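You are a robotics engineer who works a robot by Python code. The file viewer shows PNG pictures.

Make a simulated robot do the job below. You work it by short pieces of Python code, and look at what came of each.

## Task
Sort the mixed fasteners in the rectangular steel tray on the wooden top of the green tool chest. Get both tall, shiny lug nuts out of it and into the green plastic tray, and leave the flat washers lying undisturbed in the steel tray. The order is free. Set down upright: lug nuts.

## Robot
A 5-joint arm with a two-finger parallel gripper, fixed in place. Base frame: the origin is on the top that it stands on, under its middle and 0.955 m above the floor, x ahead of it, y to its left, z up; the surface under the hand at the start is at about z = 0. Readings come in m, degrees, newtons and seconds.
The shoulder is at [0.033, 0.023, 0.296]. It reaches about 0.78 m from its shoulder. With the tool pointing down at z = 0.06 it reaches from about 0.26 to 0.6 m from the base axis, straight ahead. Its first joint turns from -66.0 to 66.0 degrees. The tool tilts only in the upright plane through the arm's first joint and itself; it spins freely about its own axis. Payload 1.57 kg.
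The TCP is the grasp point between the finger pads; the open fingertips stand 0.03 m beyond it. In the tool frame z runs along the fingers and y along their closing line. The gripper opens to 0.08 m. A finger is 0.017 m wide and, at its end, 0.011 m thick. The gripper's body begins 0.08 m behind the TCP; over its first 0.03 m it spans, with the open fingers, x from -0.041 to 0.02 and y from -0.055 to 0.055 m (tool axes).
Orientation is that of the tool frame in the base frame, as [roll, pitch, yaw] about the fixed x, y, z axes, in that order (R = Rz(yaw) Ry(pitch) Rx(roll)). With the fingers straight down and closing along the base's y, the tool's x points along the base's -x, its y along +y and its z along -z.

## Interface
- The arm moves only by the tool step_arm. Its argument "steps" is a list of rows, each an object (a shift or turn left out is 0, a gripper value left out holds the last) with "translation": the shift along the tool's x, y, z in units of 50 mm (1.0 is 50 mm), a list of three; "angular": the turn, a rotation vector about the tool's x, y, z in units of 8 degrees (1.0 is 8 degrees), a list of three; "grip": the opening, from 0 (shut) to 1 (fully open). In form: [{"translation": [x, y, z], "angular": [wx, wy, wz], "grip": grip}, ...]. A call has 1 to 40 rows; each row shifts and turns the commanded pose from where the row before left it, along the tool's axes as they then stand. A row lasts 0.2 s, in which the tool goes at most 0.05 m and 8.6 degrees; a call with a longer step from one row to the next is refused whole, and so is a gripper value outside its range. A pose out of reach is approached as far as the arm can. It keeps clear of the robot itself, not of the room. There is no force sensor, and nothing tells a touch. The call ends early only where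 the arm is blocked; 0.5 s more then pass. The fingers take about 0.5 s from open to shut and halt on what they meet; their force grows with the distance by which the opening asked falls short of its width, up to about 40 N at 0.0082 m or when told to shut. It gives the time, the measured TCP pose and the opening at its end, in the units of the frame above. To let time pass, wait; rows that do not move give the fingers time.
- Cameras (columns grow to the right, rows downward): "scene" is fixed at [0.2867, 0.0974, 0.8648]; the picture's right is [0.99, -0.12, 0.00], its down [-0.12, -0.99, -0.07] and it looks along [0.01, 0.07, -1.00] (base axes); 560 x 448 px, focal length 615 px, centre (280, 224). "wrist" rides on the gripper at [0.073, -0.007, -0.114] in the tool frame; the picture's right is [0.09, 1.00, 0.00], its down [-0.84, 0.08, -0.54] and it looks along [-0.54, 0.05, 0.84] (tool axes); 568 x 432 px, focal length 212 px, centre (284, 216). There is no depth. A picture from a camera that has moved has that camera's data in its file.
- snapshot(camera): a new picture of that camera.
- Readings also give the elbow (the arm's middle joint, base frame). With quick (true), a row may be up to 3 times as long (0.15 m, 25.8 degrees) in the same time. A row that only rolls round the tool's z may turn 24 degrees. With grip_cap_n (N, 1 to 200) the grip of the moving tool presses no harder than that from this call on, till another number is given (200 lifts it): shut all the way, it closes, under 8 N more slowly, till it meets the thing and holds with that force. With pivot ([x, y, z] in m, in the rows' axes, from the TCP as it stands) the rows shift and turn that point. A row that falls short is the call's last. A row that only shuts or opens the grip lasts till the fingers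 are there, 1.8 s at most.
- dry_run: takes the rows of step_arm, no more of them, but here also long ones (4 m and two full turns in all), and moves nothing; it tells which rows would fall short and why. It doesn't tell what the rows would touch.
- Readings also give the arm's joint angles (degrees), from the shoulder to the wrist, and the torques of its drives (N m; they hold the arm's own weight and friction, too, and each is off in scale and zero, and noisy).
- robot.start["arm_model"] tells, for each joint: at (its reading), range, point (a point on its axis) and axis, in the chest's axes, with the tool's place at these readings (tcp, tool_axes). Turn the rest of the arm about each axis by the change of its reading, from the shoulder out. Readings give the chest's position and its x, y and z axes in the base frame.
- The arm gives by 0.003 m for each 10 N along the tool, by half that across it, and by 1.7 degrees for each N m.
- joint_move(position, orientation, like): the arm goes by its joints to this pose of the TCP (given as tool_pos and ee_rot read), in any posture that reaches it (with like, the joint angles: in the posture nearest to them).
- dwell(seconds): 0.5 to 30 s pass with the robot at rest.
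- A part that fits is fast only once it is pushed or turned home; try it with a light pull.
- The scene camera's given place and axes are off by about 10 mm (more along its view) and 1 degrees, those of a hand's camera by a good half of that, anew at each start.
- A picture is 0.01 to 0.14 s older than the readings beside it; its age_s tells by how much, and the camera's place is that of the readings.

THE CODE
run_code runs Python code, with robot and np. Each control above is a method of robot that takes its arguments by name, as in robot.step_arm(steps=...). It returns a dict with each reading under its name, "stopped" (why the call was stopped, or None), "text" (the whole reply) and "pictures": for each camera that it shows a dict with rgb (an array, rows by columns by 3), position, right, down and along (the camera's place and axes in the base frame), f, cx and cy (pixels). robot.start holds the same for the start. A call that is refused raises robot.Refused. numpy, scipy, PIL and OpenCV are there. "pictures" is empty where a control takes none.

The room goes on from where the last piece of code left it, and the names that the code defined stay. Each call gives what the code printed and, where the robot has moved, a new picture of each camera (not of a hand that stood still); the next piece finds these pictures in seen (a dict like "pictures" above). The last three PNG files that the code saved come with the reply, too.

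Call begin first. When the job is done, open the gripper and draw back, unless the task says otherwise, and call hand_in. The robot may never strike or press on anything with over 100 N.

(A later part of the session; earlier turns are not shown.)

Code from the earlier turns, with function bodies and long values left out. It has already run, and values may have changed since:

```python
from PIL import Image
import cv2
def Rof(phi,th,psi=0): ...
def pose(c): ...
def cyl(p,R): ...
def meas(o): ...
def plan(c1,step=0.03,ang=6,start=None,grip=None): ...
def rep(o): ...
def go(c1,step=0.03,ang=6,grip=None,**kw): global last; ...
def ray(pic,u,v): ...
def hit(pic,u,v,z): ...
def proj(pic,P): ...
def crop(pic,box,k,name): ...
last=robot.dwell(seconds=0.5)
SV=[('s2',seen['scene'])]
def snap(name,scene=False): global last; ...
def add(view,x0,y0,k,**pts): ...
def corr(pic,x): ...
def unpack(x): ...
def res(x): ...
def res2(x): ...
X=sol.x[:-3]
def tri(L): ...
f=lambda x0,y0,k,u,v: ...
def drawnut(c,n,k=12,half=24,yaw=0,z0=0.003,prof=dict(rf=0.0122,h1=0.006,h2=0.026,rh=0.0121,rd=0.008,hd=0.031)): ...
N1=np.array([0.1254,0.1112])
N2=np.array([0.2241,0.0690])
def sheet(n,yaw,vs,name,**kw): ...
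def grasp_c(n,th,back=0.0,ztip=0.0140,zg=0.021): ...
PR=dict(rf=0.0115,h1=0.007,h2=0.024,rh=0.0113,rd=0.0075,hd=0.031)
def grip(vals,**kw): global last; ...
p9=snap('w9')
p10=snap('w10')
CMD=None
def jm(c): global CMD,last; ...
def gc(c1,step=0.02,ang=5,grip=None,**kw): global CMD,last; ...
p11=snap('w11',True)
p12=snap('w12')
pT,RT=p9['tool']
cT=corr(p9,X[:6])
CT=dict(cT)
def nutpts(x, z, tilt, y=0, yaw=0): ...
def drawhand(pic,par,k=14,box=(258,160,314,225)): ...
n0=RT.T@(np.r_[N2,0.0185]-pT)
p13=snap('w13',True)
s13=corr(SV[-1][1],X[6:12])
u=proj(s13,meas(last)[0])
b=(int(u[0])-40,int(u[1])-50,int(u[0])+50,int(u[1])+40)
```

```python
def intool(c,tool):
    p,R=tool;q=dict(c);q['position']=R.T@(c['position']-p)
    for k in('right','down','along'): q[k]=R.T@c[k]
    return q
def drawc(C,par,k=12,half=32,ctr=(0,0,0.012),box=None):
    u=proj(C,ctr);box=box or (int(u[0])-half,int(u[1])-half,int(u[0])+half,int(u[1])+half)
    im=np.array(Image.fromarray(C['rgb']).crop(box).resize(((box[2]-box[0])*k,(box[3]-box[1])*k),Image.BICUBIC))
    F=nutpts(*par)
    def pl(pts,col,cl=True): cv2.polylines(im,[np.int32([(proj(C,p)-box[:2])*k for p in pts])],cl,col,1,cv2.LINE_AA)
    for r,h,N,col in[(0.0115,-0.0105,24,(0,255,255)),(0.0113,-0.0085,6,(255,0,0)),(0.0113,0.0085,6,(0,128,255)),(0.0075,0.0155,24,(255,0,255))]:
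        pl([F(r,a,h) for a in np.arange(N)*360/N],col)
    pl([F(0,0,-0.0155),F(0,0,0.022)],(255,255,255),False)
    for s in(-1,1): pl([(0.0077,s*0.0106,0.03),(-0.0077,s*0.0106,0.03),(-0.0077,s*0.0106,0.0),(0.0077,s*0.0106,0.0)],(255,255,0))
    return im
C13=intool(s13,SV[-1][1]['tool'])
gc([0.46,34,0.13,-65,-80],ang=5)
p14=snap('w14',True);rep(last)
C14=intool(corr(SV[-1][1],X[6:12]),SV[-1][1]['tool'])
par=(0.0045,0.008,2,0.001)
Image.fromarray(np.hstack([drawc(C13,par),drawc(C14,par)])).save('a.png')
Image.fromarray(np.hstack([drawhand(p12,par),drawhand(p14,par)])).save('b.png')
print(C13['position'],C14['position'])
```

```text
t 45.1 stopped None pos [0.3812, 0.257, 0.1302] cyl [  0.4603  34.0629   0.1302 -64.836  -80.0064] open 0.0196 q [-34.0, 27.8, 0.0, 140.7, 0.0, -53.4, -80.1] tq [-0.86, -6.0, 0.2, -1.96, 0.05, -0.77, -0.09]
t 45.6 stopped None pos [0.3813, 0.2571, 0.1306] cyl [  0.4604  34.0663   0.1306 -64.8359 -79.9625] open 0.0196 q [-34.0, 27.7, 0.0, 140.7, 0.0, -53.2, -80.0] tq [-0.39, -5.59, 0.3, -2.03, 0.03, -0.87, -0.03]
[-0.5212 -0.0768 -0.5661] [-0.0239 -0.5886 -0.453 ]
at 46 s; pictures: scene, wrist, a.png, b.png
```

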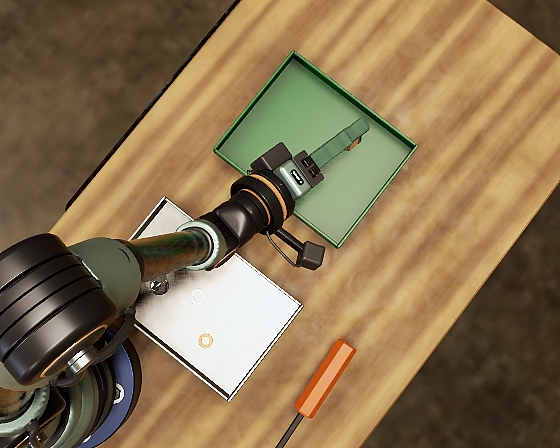

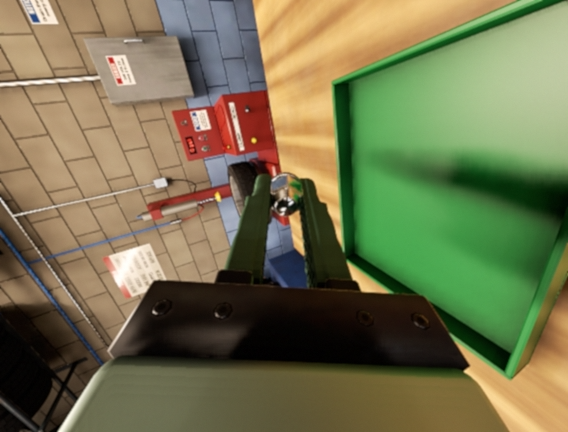

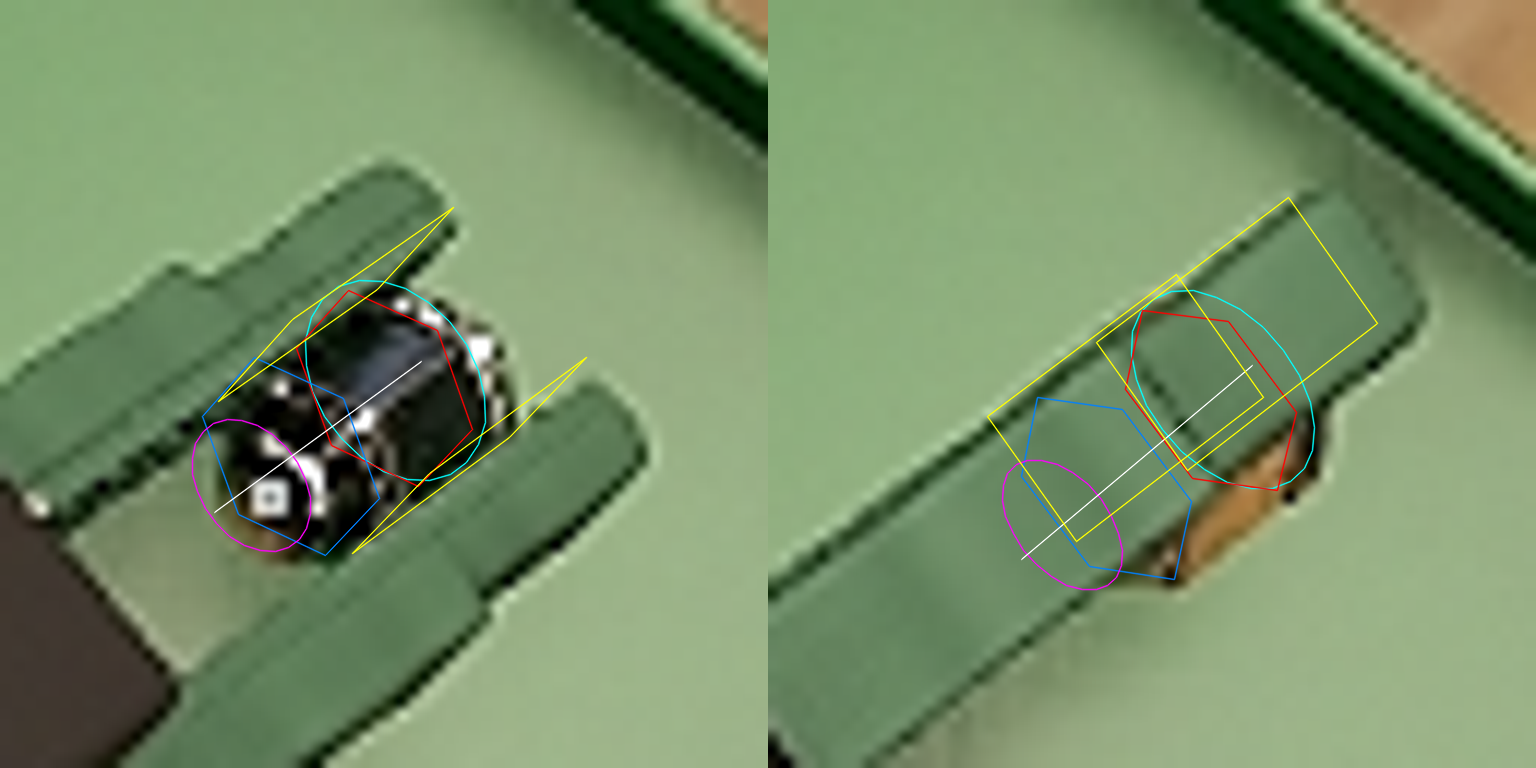

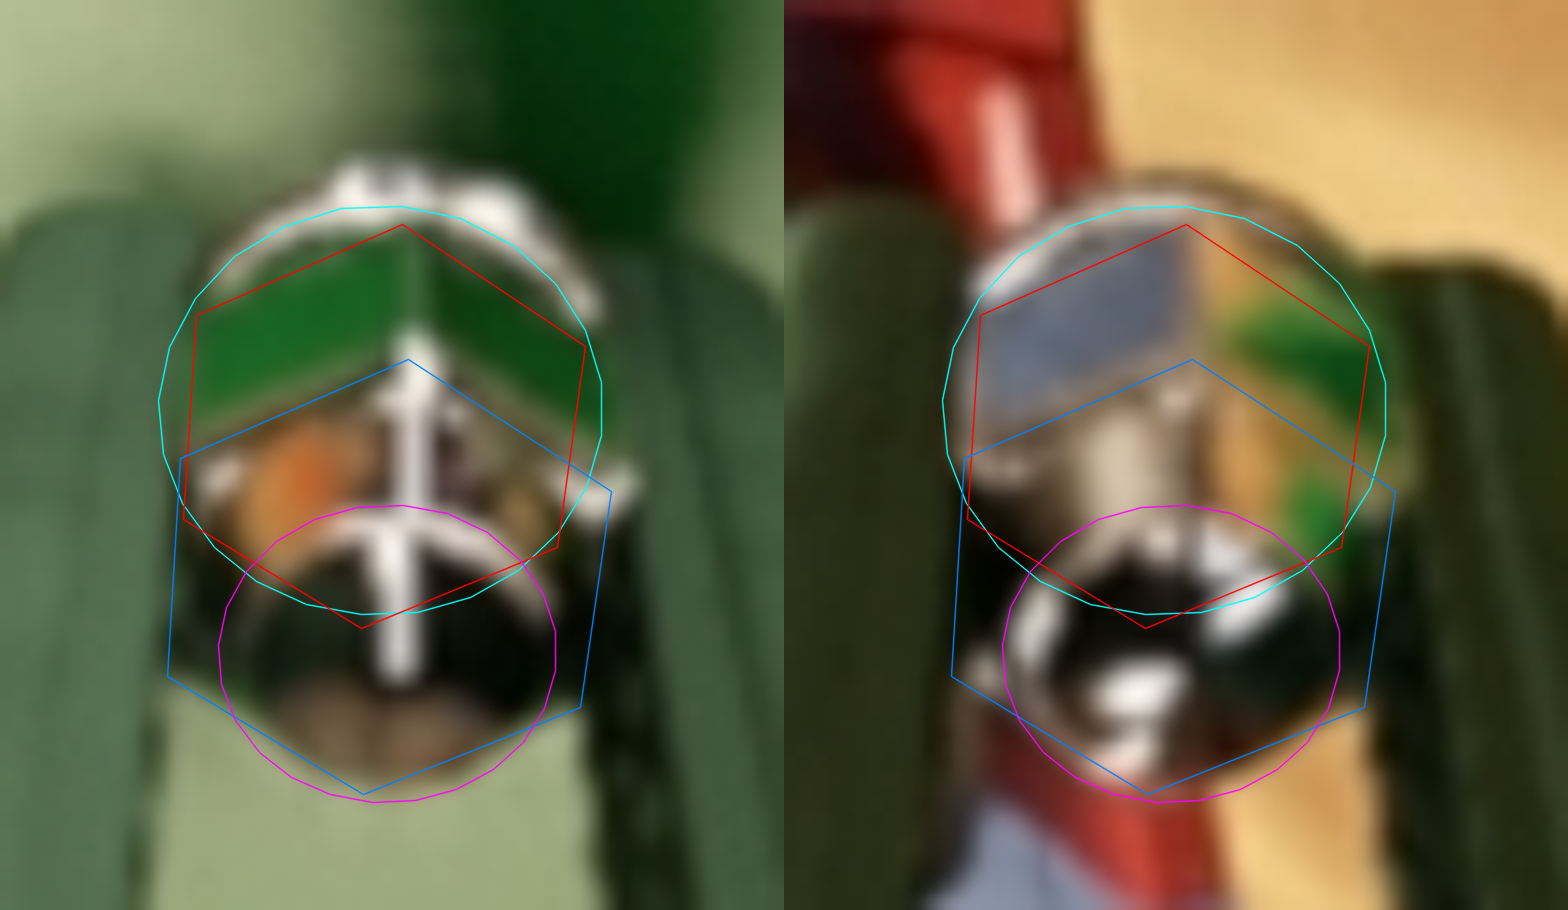

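```python
gc([0.46,34,0.11,-40,0],ang=5)
gc([0.457,32.4,0.08,2.5,0],ang=4)
p15=snap('w15');rep(last)
gc([0.457,32.4,0.042,2.5,0],step=0.008)
p16=snap('w16');rep(last)
Image.fromarray(np.hstack([p['rgb'][160:225,258:314] for p in(p12,p15,p16)])).resize((56*3*10,650),Image.BICUBIC).save('b.png')
```

```text
t 49.3 stopped None pos [0.3821, 0.257, 0.11] cyl [  0.461   34.0003   0.11   -40.0009   0.3066] open 0.0196 q [-34.1, 21.0, 0.0, 130.1, 0.0, -11.2, 0.4] tq [-0.76, -5.72, 0.23, -2.87, 0.04, -0.49, -0.04]
t 51.9 stopped None pos [0.3852, 0.2448, 0.0799] cyl [ 0.4569 32.5145  0.0799  2.6     0.0145] open 0.0196 q [-32.4, 40.2, 0.0, 91.4, 0.0, 51.1, -0.1] tq [-0.6, -8.39, 0.11, -2.72, 0.03, 0.02, -0.06]
t 52.4 stopped None pos [0.3852, 0.2449, 0.0798] cyl [ 0.457  32.525   0.0798  2.6001 -0.0749] open 0.0196 q [-32.4, 40.1, 0.0, 91.5, 0.0, 50.9, -0.1] tq [-0.71, -8.19, 0.26, -2.9, 0.04, 0.05, -0.05]
t 53.7 stopped None pos [0.385, 0.2452, 0.0412] cyl [ 0.457  32.5702  0.0412  2.6001 -0.0297] open 0.0196 q [-32.5, 45.5, 0.0, 91.0, 0.0, 45.9, -0.1] tq [-0.66, -7.93, 0.34, -2.76, 0.04, -0.03, -0.07]
t 54.2 stopped None pos [0.3848, 0.2451, 0.0412] cyl [ 0.4567 32.5732  0.0412  2.6    -0.0268] open 0.0196 q [-32.5, 45.5, 0.0, 91.1, 0.0, 45.9, -0.1] tq [-0.69, -8.3, 0.27, -2.87, 0.06, 0.09, -0.01]
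at 54 s; pictures: scene, wrist, b.png
```

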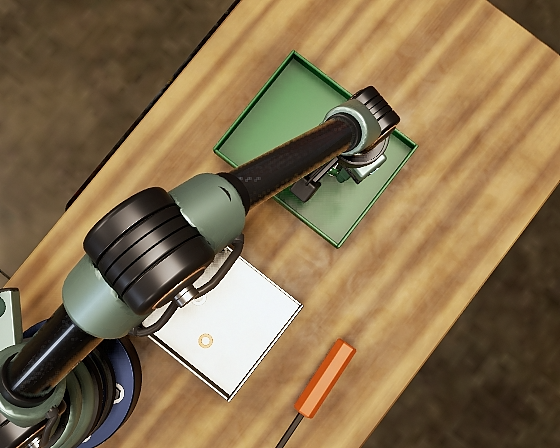

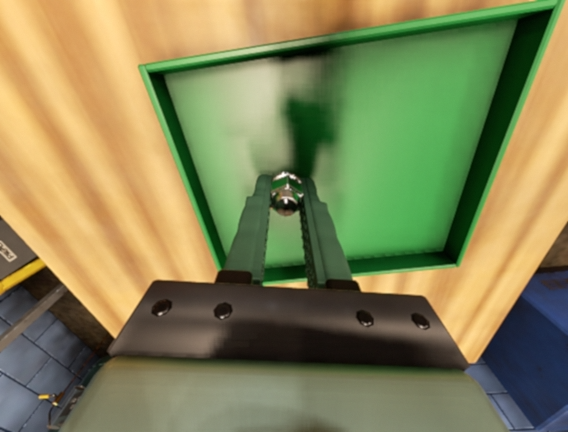

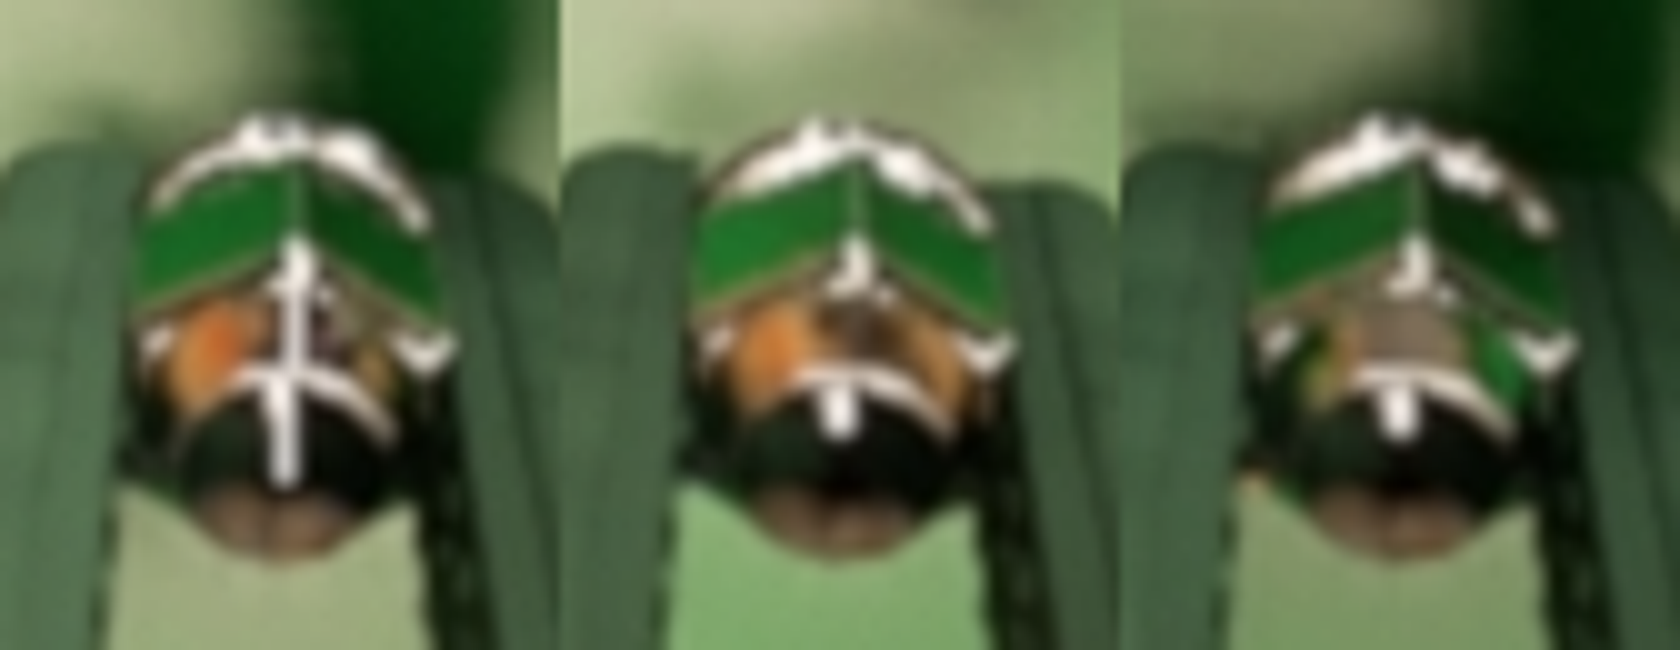

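```python
def tq(n=3):
    global last
    L=[]
    for i in range(n):
        last=robot.dwell(seconds=0.5);L.append(last['joint torques'])
    return np.mean(L,0)
def feel(zs,lim=1.0):
    global last,CMD
    t0=tq();print('ref',t0,last['tool_pos'][2])
    for z in zs:
        c=CMD.copy();c[2]=z
        rows=plan(c,0.002,4,start=pose(CMD));last=robot.step_arm(steps=rows);CMD=c
        t=tq();print(z,last['tool_pos'][2],(t-t0)[[1,3,5]],last['opening'])
        if (t-t0)[1]>lim and (t-t0)[3]>lim*0.4: print('touch');break
feel([0.039,0.0375,0.036,0.035,0.034,0.033,0.032])
p17=snap('w17')
Image.fromarray(np.hstack([p['rgb'][160:225,258:314] for p in(p16,p17)])).resize((56*2*10,650),Image.BICUBIC).save('b.png')
```

```text
ref [-0.5833 -8.1033  0.2533 -2.6833  0.0333  0.0933 -0.0567] 0.0413
0.039 0.0385 [-0.1533 -0.07    0.0133] 0.0196
0.0375 0.0369 [-0.0133 -0.09   -0.01  ] 0.0196
0.036 0.0347 [-0.1433  0.0167  0.0267] 0.0196
0.035 0.0365 [-0.1867 -0.12   -0.0033] 0.0196
0.034 0.0331 [-0.0733 -0.16    0.03  ] 0.0196
0.033 0.033 [ 1.9433  0.2867 -0.44  ] 0.0196
0.032 0.033 [ 2.1333  0.2967 -0.4333] 0.0196
at 70 s; pictures: scene, wrist, b.png
```

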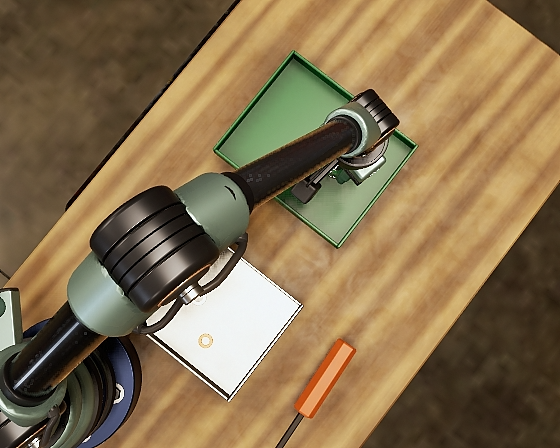

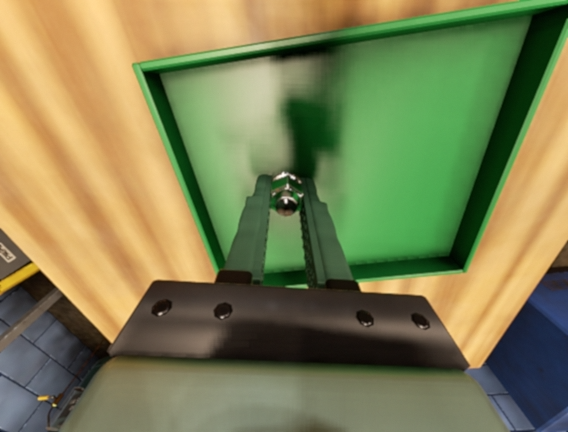

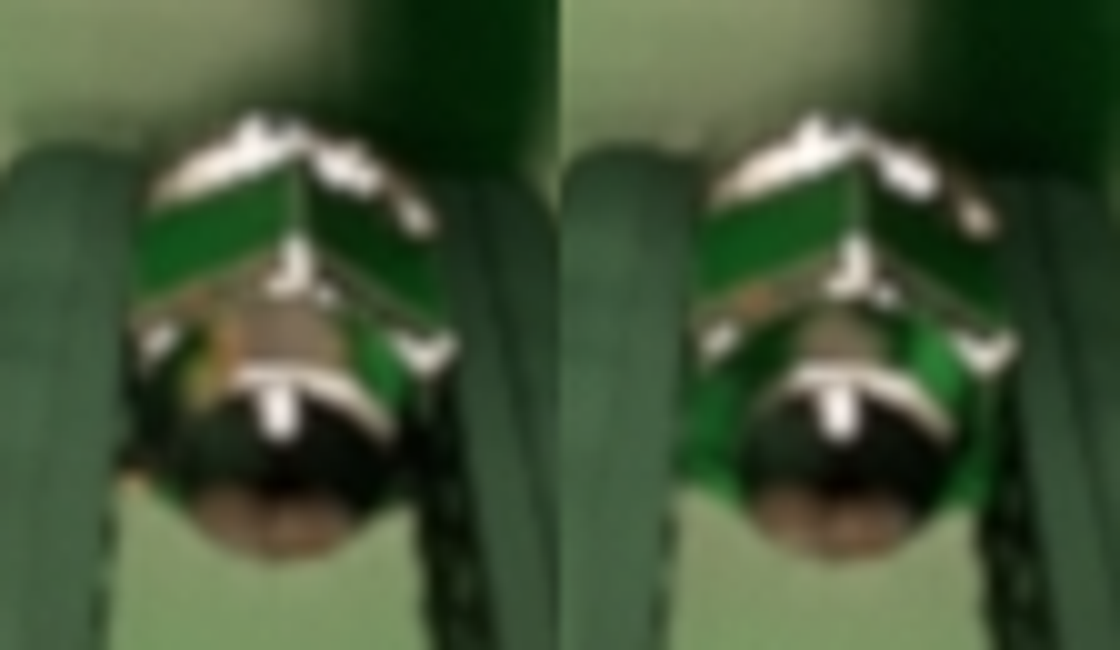

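```python
gc([0.457,32.4,0.0343,2.5,0],step=0.002);print(tq(2),last['tool_pos'])
grip([0,0,0],grip_cap_n=5)
grip([0,0,0],grip_cap_n=1)
last=robot.dwell(seconds=3);rep(last)
p18=snap('w18')
Image.fromarray(np.hstack([p['rgb'][160:225,258:314] for p in(p17,p18)])).resize((56*2*10,650),Image.BICUBIC).save('b.png')
```

```text
t 70.6 stopped None pos [0.386, 0.2441, 0.033] cyl [ 0.4572 32.3866  0.033   2.6004 -0.2132] open 0.0196 q [-32.3, 46.6, 0.0, 90.8, 0.0, 45.1, -0.2] tq [-0.63, -7.41, 0.43, -2.78, 0.08, -0.04, -0.03]
[-0.635 -6.86   0.23  -2.51   0.045 -0.165 -0.045] [0.386, 0.2441, 0.033]
t 72.3 stopped None pos [0.386, 0.2442, 0.0331] cyl [ 0.4573 32.3972  0.0331  2.6003 -0.2026] open 0.0197 q [-32.3, 46.6, 0.0, 90.8, 0.0, 45.1, -0.2] tq [-0.57, -7.89, 0.31, -2.7, 0.02, 0.07, -0.02]
t 73.1 stopped None pos [0.386, 0.2442, 0.033] cyl [ 0.4573 32.3972  0.033   2.6003 -0.2026] open 0.0198 q [-32.3, 46.6, 0.0, 90.8, 0.0, 45.0, -0.2] tq [-0.53, -7.02, 0.13, -2.44, 0.08, -0.2, -0.01]
t 76.1 stopped None pos [0.386, 0.2442, 0.033] cyl [ 0.4573 32.3972  0.033   2.6003 -0.2026] open 0.0198 q [-32.3, 46.6, 0.0, 90.8, 0.0, 45.0, -0.2] tq [-0.56, -6.77, 0.36, -2.53, 0.07, -0.13, -0.06]
at 77 s; pictures: scene, wrist, b.png
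```

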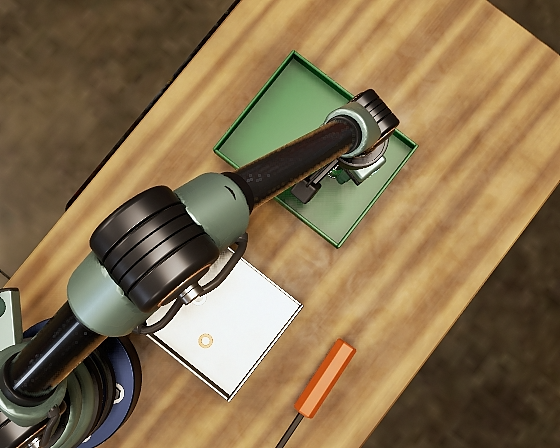

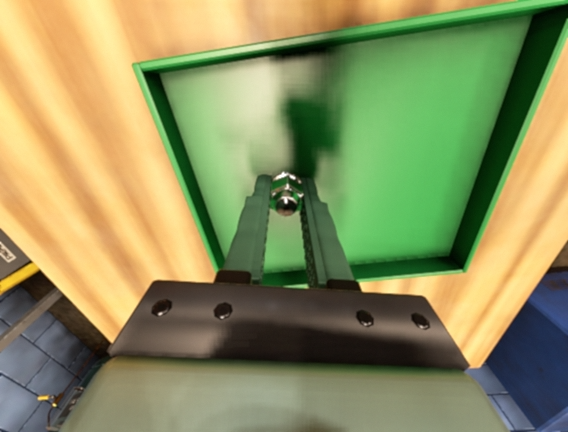

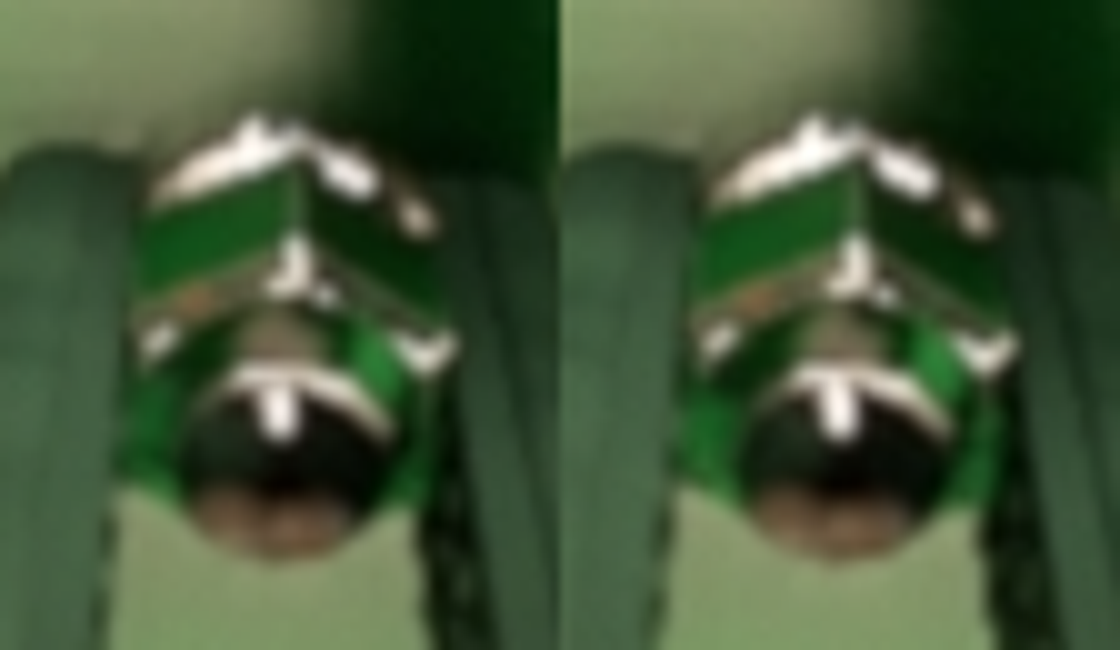

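```python
gc([0.457,32.4,0.0352,2.5,0],step=0.002);print(tq(2),last['tool_pos'])
if last['tool_pos'][2]>0.0352:
    gc([0.457,32.4,0.0343,2.5,0],step=0.002);print(tq(2),last['tool_pos'])
grip([0.29,0.29,0.29])
last=robot.dwell(seconds=1);rep(last)
p19=snap('w19')
c=corr(p19,X[:6]);p,R=meas(last);n=(p+R@np.array([0.0052,0.001,0.008]))[:2];print(n)
Image.fromarray(np.hstack([p['rgb'][160:225,258:314] for p in(p18,p19)])).resize((56*2*10,650),Image.BICUBIC).save('b.png')
Image.fromarray(drawnut(c,n,k=12,half=35,yaw=32.4,prof=PR)).save('a.png')
```

```text
t 76.9 stopped None pos [0.386, 0.2442, 0.033] cyl [ 0.4573 32.3972  0.033   2.6003 -0.2026] open 0.0198 q [-32.3, 46.6, 0.0, 90.8, 0.0, 45.0, -0.2] tq [-0.86, -8.29, 0.24, -2.38, 0.03, 0.19, -0.06]
[-0.55  -7.775  0.19  -2.71   0.04   0.075 -0.045] [0.386, 0.2442, 0.033]
t 79.4 stopped None pos [0.3861, 0.2442, 0.0331] cyl [ 0.4574 32.3905  0.0331  2.6003 -0.2093] open 0.0232 q [-32.3, 46.6, 0.0, 90.8, 0.0, 45.0, -0.2] tq [-0.42, -7.91, 0.24, -2.97, 0.03, 0.11, -0.07]
t 80.4 stopped None pos [0.3861, 0.2441, 0.0331] cyl [ 0.4573 32.3799  0.0331  2.6004 -0.2199] open 0.0232 q [-32.3, 46.6, 0.0, 90.8, 0.0, 45.0, -0.2] tq [-0.57, -8.05, 0.14, -2.63, 0.04, 0.09, -0.04]
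[0.3809 0.242 ]
at 81 s; pictures: scene, wrist, b.png, a.png
```

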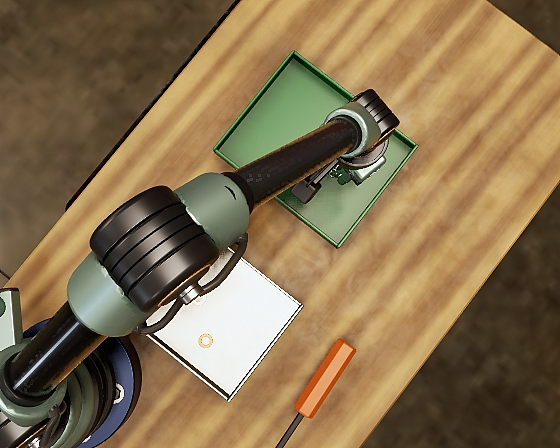

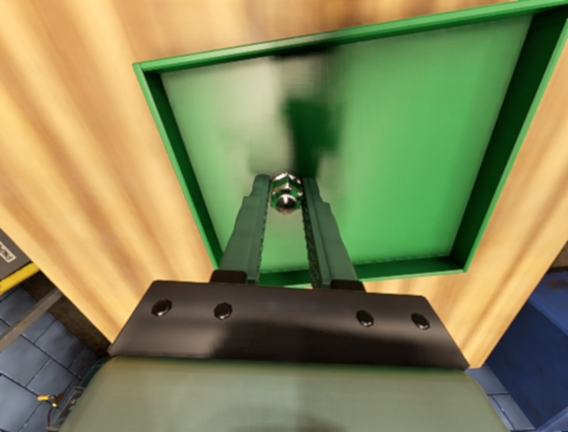

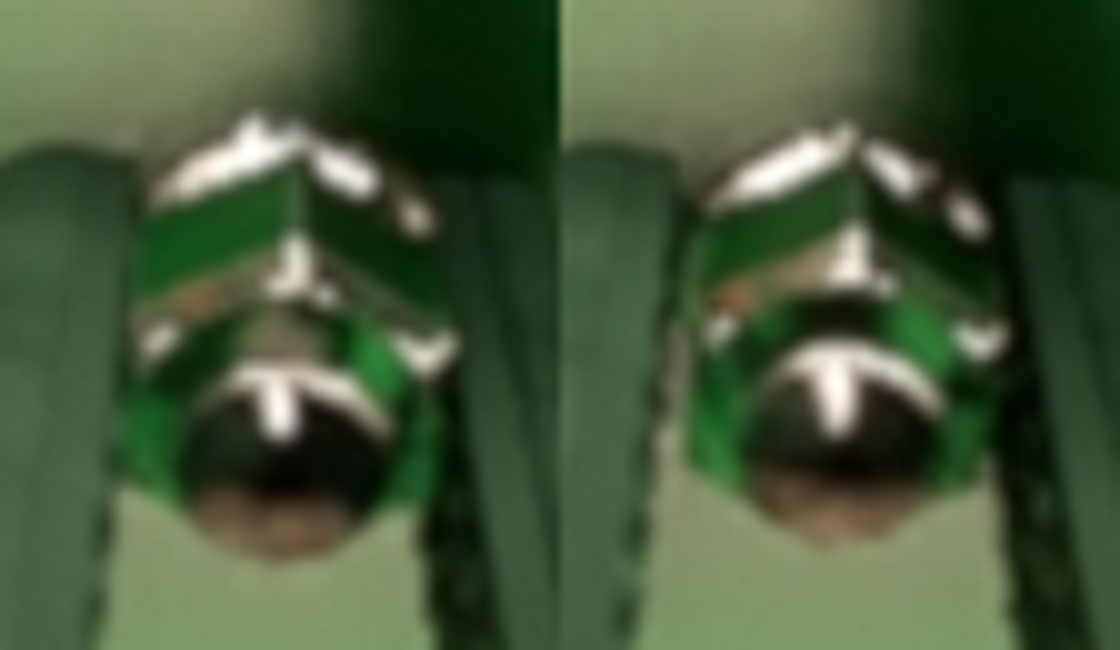

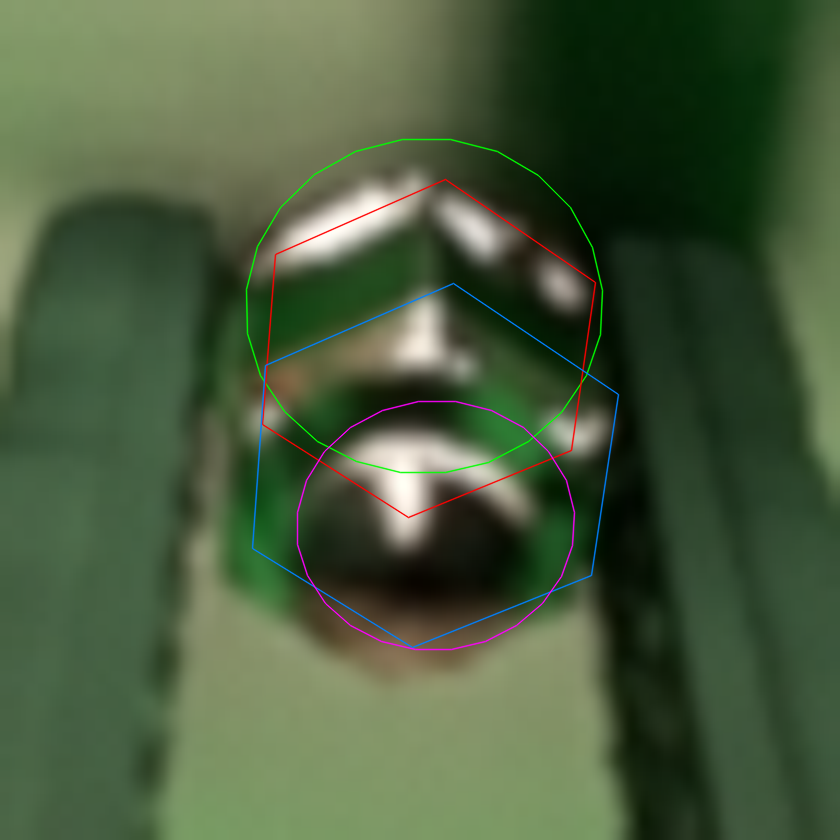

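```python
gc([0.457,32.4,0.037,2.5,0],step=0.002,grip=0.36,grip_cap_n=20)
grip([0.5,0.65,0.65])
gc([0.457,32.4,0.105,2.5,0],step=0.012)
p20=snap('w20');rep(last)
c=corr(p20,X[:6]);M2=n+np.array([0.0018,0])
Image.fromarray(drawnut(c,M2,k=14,half=28,yaw=32.4,prof=PR)).save('a.png')
```

```text
t 81.6 stopped None pos [0.3854, 0.2442, 0.0362] cyl [ 0.4568 32.4375  0.0362  2.6003 -0.1623] open 0.0284 q [-32.3, 46.3, 0.0, 90.9, 0.0, 45.3, -0.2] tq [-0.57, -7.45, 0.21, -2.7, 0.04, 0.07, -0.04]
t 82.8 stopped None pos [0.3854, 0.2442, 0.0361] cyl [ 0.4568 32.4375  0.0361  2.6003 -0.1623] open 0.0527 q [-32.3, 46.3, 0.0, 90.9, 0.0, 45.3, -0.2] tq [-0.38, -7.83, -0.08, -2.76, 0.03, 0.11, -0.07]
t 84.4 stopped None pos [0.3862, 0.244, 0.1048] cyl [ 0.4573 32.3626  0.1048  2.3998 -0.1373] open 0.0527 q [-32.3, 36.8, 0.0, 91.3, 0.0, 54.4, -0.3] tq [-0.58, -7.16, 0.12, -3.36, 0.03, 0.17, -0.07]
t 84.9 stopped None pos [0.3863, 0.2441, 0.1044] cyl [ 0.4575 32.3665  0.1044  2.5    -0.1334] open 0.0527 q [-32.3, 36.9, 0.0, 91.2, 0.0, 54.4, -0.3] tq [-0.77, -7.17, 0.21, -3.04, 0.04, 0.08, -0.07]
at 85 s; pictures: scene, wrist, a.png
```

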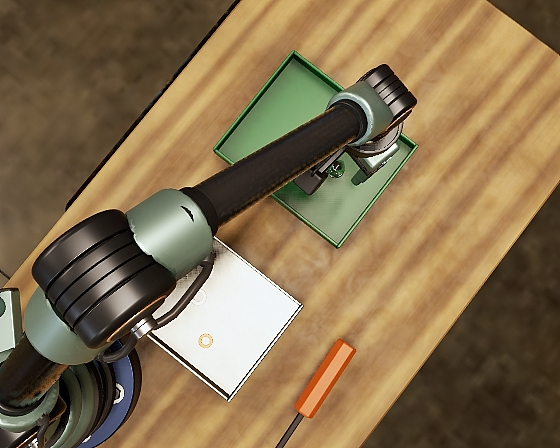

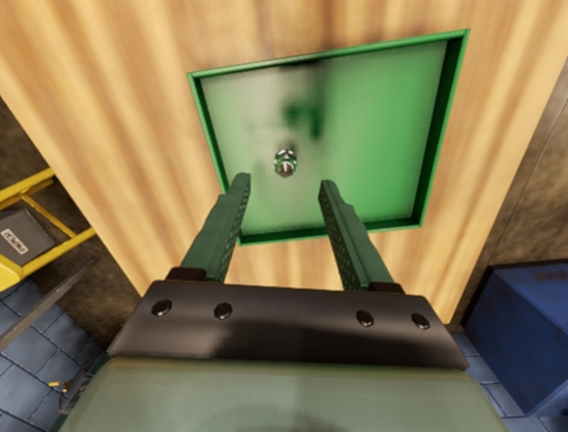

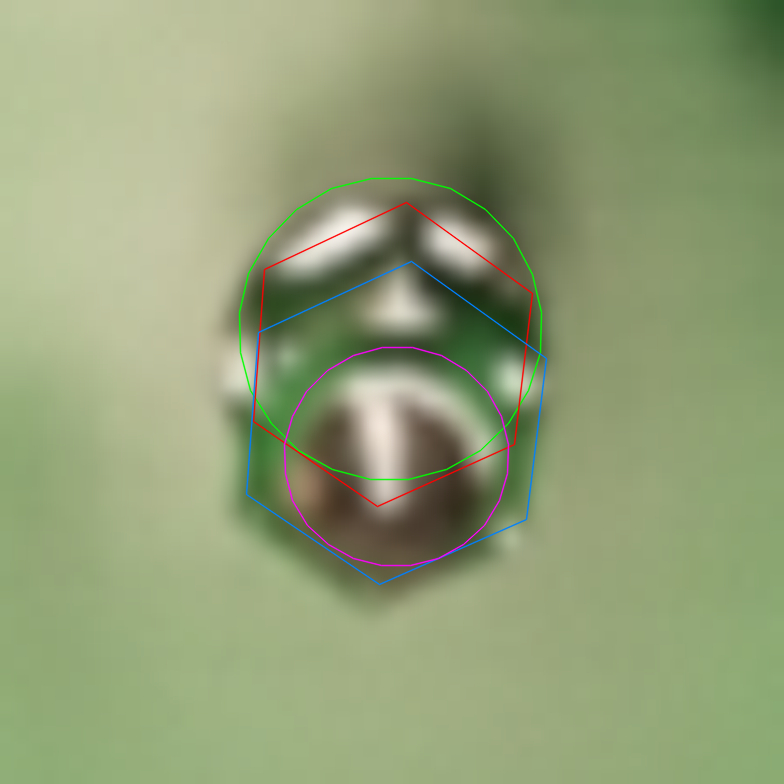

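```python
TH1=22
gc([0.45,33,0.125,4,0],step=0.02)
gc([0.235,41,0.125,TH1,0],step=0.028)
gc(grasp_c(N1,TH1,0.037,ztip=0.0145),step=0.012)
p21=snap('w21',True);rep(last);print(CMD)
c=corr(p21,X[:6])
Image.fromarray(drawnut(c,N1,k=10,half=50,yaw=17,prof=PR)).save('a.png')
```

```text
t 85.8 stopped None pos [0.3779, 0.2445, 0.1252] cyl [ 0.4506 32.9812  0.1252  4.      0.081 ] open 0.0527 q [-33.0, 34.2, 0.0, 91.2, 0.0, 58.6, 0.0] tq [-0.57, -7.19, 0.29, -2.99, 0.04, 0.07, -0.05]
t 87.9 stopped None pos [0.1786, 0.1541, 0.1256] cyl [ 0.2365 40.9193  0.1256 21.7    -0.075 ] open 0.0527 q [-40.8, 9.9, 0.0, 131.5, 0.0, 60.3, -0.2] tq [-0.18, -3.55, 0.48, -2.62, 0.02, 0.48, -0.12]
t 89.5 stopped None pos [0.1435, 0.1287, 0.0776] cyl [ 0.1934 42.0445  0.0776 21.8009  0.5055] open 0.0527 q [-41.7, 13.3, 0.0, 141.8, 0.0, 46.7, 0.2] tq [-0.38, -3.63, 0.19, -1.06, 0.1, 0.31, -0.05]
t 90.0 stopped None pos [0.1436, 0.1286, 0.0775] cyl [ 0.1934 42.0026  0.0775 21.8009  0.4667] open 0.0527 q [-41.6, 13.3, 0.0, 141.8, 0.0, 46.7, 0.1] tq [-0.66, -3.28, 0.16, -1.38, 0.01, 0.41, 0.0]
[ 0.1907 41.7467  0.0766 22.      0.    ]
at 90 s; pictures: scene, wrist, a.png
```

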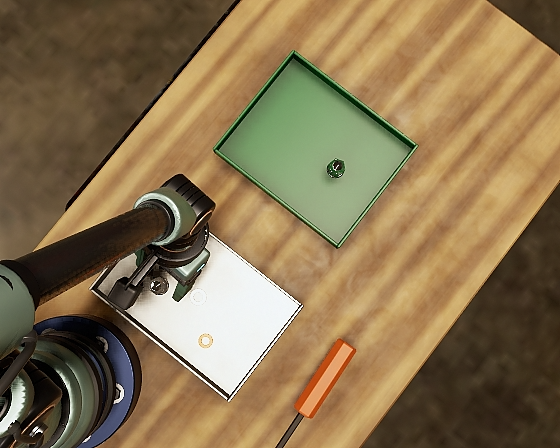

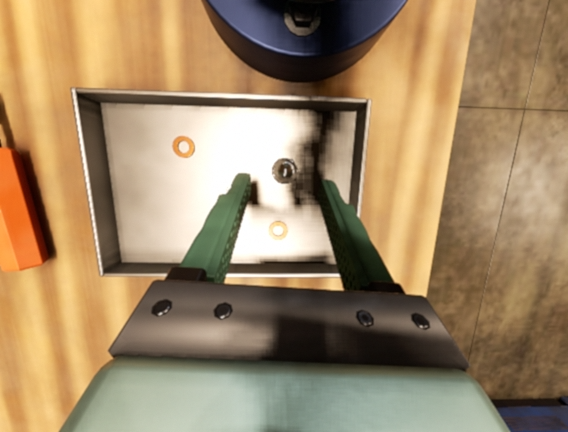

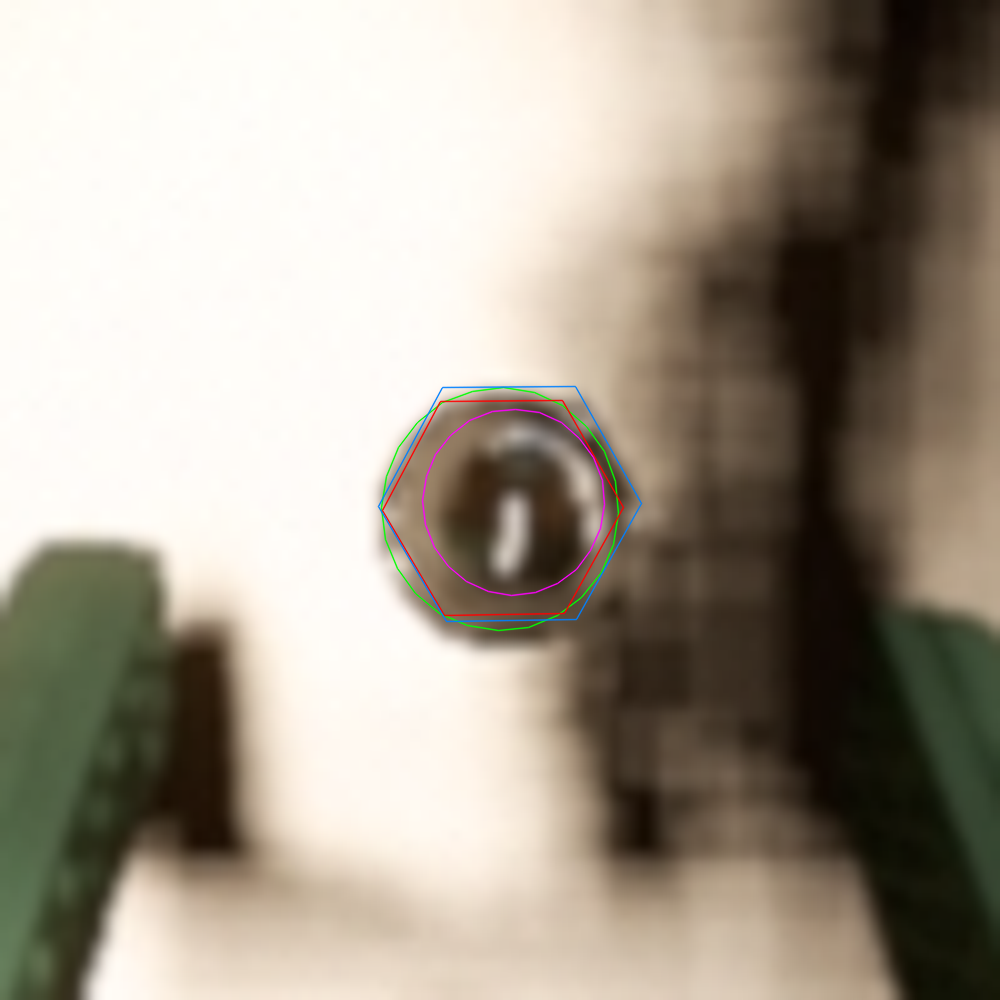

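```python
N1b=N1+0.0008*np.array([np.cos(0.7286),np.sin(0.7286)])-0.0008*np.array([-np.sin(0.7286),np.cos(0.7286)])
gc(grasp_c(N1b,TH1,0.0,ztip=0.014),step=0.007)
p22=snap('w22');rep(last);print(CMD)
c=corr(p22,X[:6])
Image.fromarray(drawnut(c,N1b,k=10,half=55,yaw=17,prof=PR)).save('a.png')
p,R=meas(last);print('nut in tool',R.T@(np.r_[N1b,0.021]-p),R[:,1])
```

```text
t 91.5 stopped None pos [0.1338, 0.1178, 0.0424] cyl [ 0.1789 41.5325  0.0424 22.      0.0301] open 0.0527 q [-41.8, 21.6, 0.0, 143.5, 0.0, 37.0, 0.3] tq [-0.3, -3.99, 0.19, -0.83, 0.0, 0.34, -0.12]
t 92.0 stopped None pos [0.134, 0.1179, 0.0427] cyl [ 0.1791 41.514   0.0427 22.      0.013 ] open 0.0527 q [-41.8, 21.5, 0.0, 143.5, 0.0, 37.0, 0.2] tq [-0.6, -3.98, 0.07, -0.93, 0.03, 0.36, -0.04]
[ 0.1774 41.4755  0.0418 22.      0.    ]
nut in tool [ 0.0012 -0.0001  0.0239] [-0.6626  0.749  -0.    ]
at 92 s; pictures: scene, wrist, a.png
```

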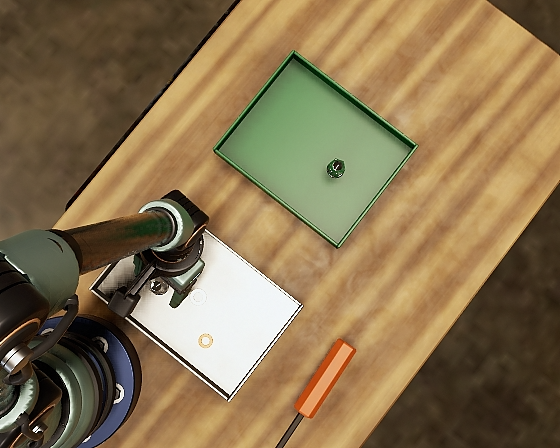

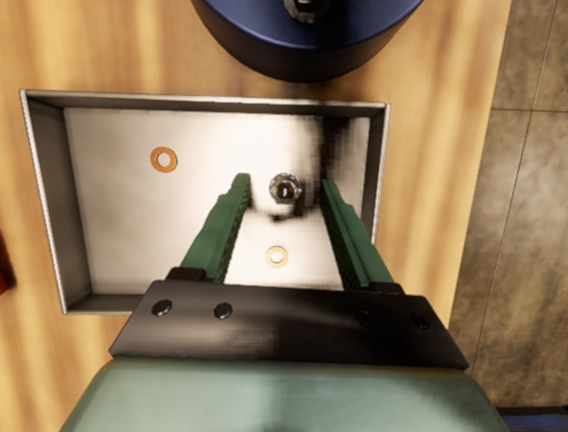

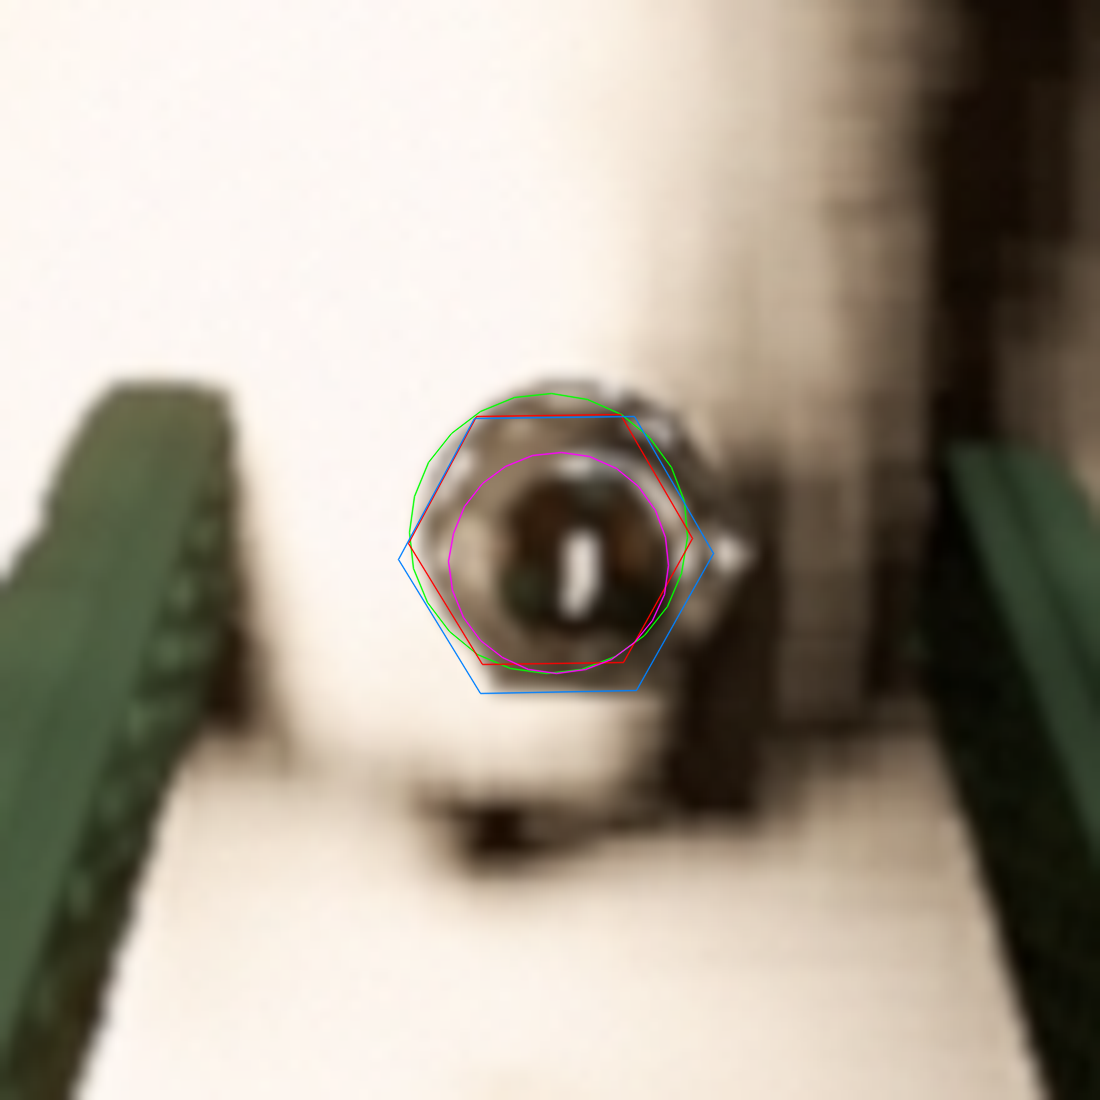

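```python
c=CMD.copy();c[0]-=0.0017;c[2]-=0.0012;gc(c,step=0.002)
last=robot.dwell(seconds=0.5);rep(last)
grip([0.48,0.38,0.32,0.26,0.15,0.0],grip_cap_n=20)
p23=snap('w23');rep(last);G1=cyl(*meas(last))
crop(p23,(224,130,344,250),9,'a.png')
```

```text
t 92.5 stopped None pos [0.1307, 0.1158, 0.0408] cyl [ 0.1752 41.715   0.0408 21.9999  0.1993] open 0.0527 q [-41.6, 21.6, 0.0, 143.9, 0.0, 36.5, 0.1] tq [-0.86, -3.41, 0.31, -0.86, 0.06, 0.32, -0.01]
t 93.0 stopped None pos [0.1306, 0.1158, 0.0409] cyl [ 0.1752 41.7368  0.0409 21.9998  0.2195] open 0.0527 q [-41.7, 21.6, 0.0, 143.9, 0.0, 36.5, 0.1] tq [-0.53, -3.66, 0.29, -0.94, 0.02, 0.4, -0.05]
t 95.2 stopped None pos [0.1307, 0.1158, 0.0408] cyl [ 0.1752 41.715   0.0408 21.9999  0.1993] open 0.0227 q [-41.6, 21.6, 0.0, 143.9, 0.0, 36.5, 0.1] tq [-0.6, -3.76, 0.35, -1.01, 0.05, 0.43, -0.01]
t 95.7 stopped None pos [0.1307, 0.1158, 0.0408] cyl [ 0.1752 41.715   0.0408 21.9999  0.1993] open 0.0227 q [-41.6, 21.6, 0.0, 143.9, 0.0, 36.5, 0.1] tq [-0.5, -3.69, 0.3, -1.04, 0.01, 0.41, -0.08]
at 96 s; pictures: scene, wrist, a.png
```

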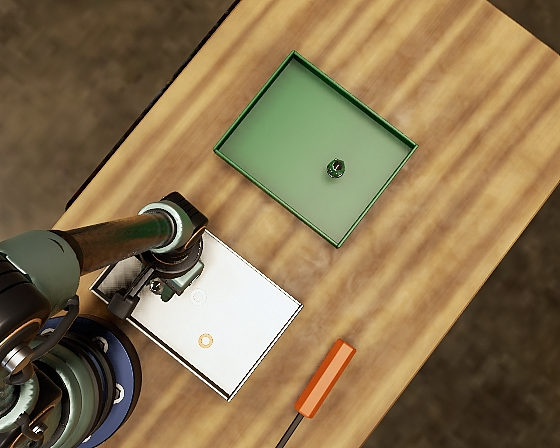

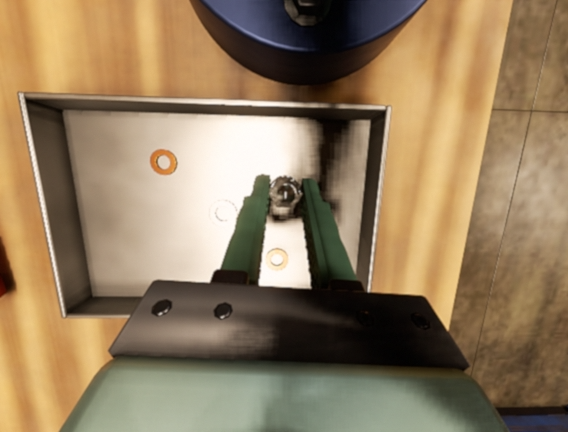

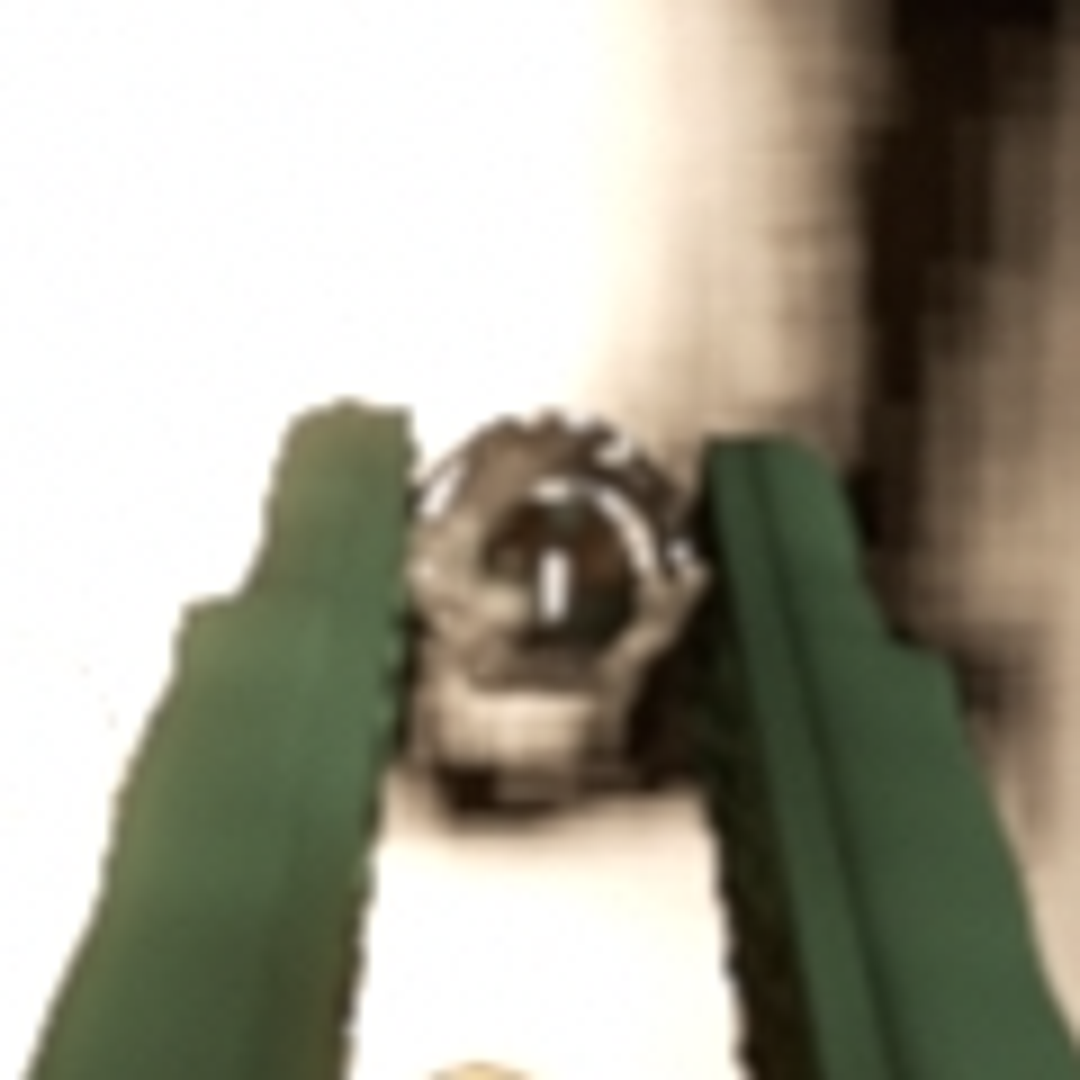

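```python
gc([0.179,41.5,0.055,22,0],step=0.005)
pa=snap('w24')
gc([0.20,41.5,0.095,22,0],step=0.01)
pb=snap('w25');rep(last)
Image.fromarray(np.hstack([p['rgb'][160:225,258:314] for p in(p23,pa,pb)])).resize((56*3*10,650),Image.BICUBIC).save('b.png')
```

```text
t 96.8 stopped None pos [0.1337, 0.1187, 0.0546] cyl [ 0.1794 41.7688  0.0546 21.9993  0.2492] open 0.0227 q [-41.6, 17.9, 0.0, 143.8, 0.0, 40.3, 0.1] tq [-0.5, -3.91, 0.41, -0.82, 0.01, 0.48, -0.02]
t 98.6 stopped None pos [0.1502, 0.1315, 0.0952] cyl [ 0.2002 41.3555  0.0952 21.9002 -0.1341] open 0.0227 q [-41.3, 10.1, 0.0, 140.1, 0.0, 51.7, -0.2] tq [-0.49, -3.54, 0.41, -1.93, 0.01, 0.49, -0.02]
t 99.1 stopped None pos [0.15, 0.1316, 0.095] cyl [ 0.2001 41.4148  0.095  21.9    -0.079 ] open 0.0227 q [-41.4, 10.2, 0.0, 140.1, 0.0, 51.6, -0.1] tq [-0.55, -3.32, 0.24, -1.89, 0.0, 0.43, -0.08]
at 99 s; pictures: scene, wrist, b.png
```

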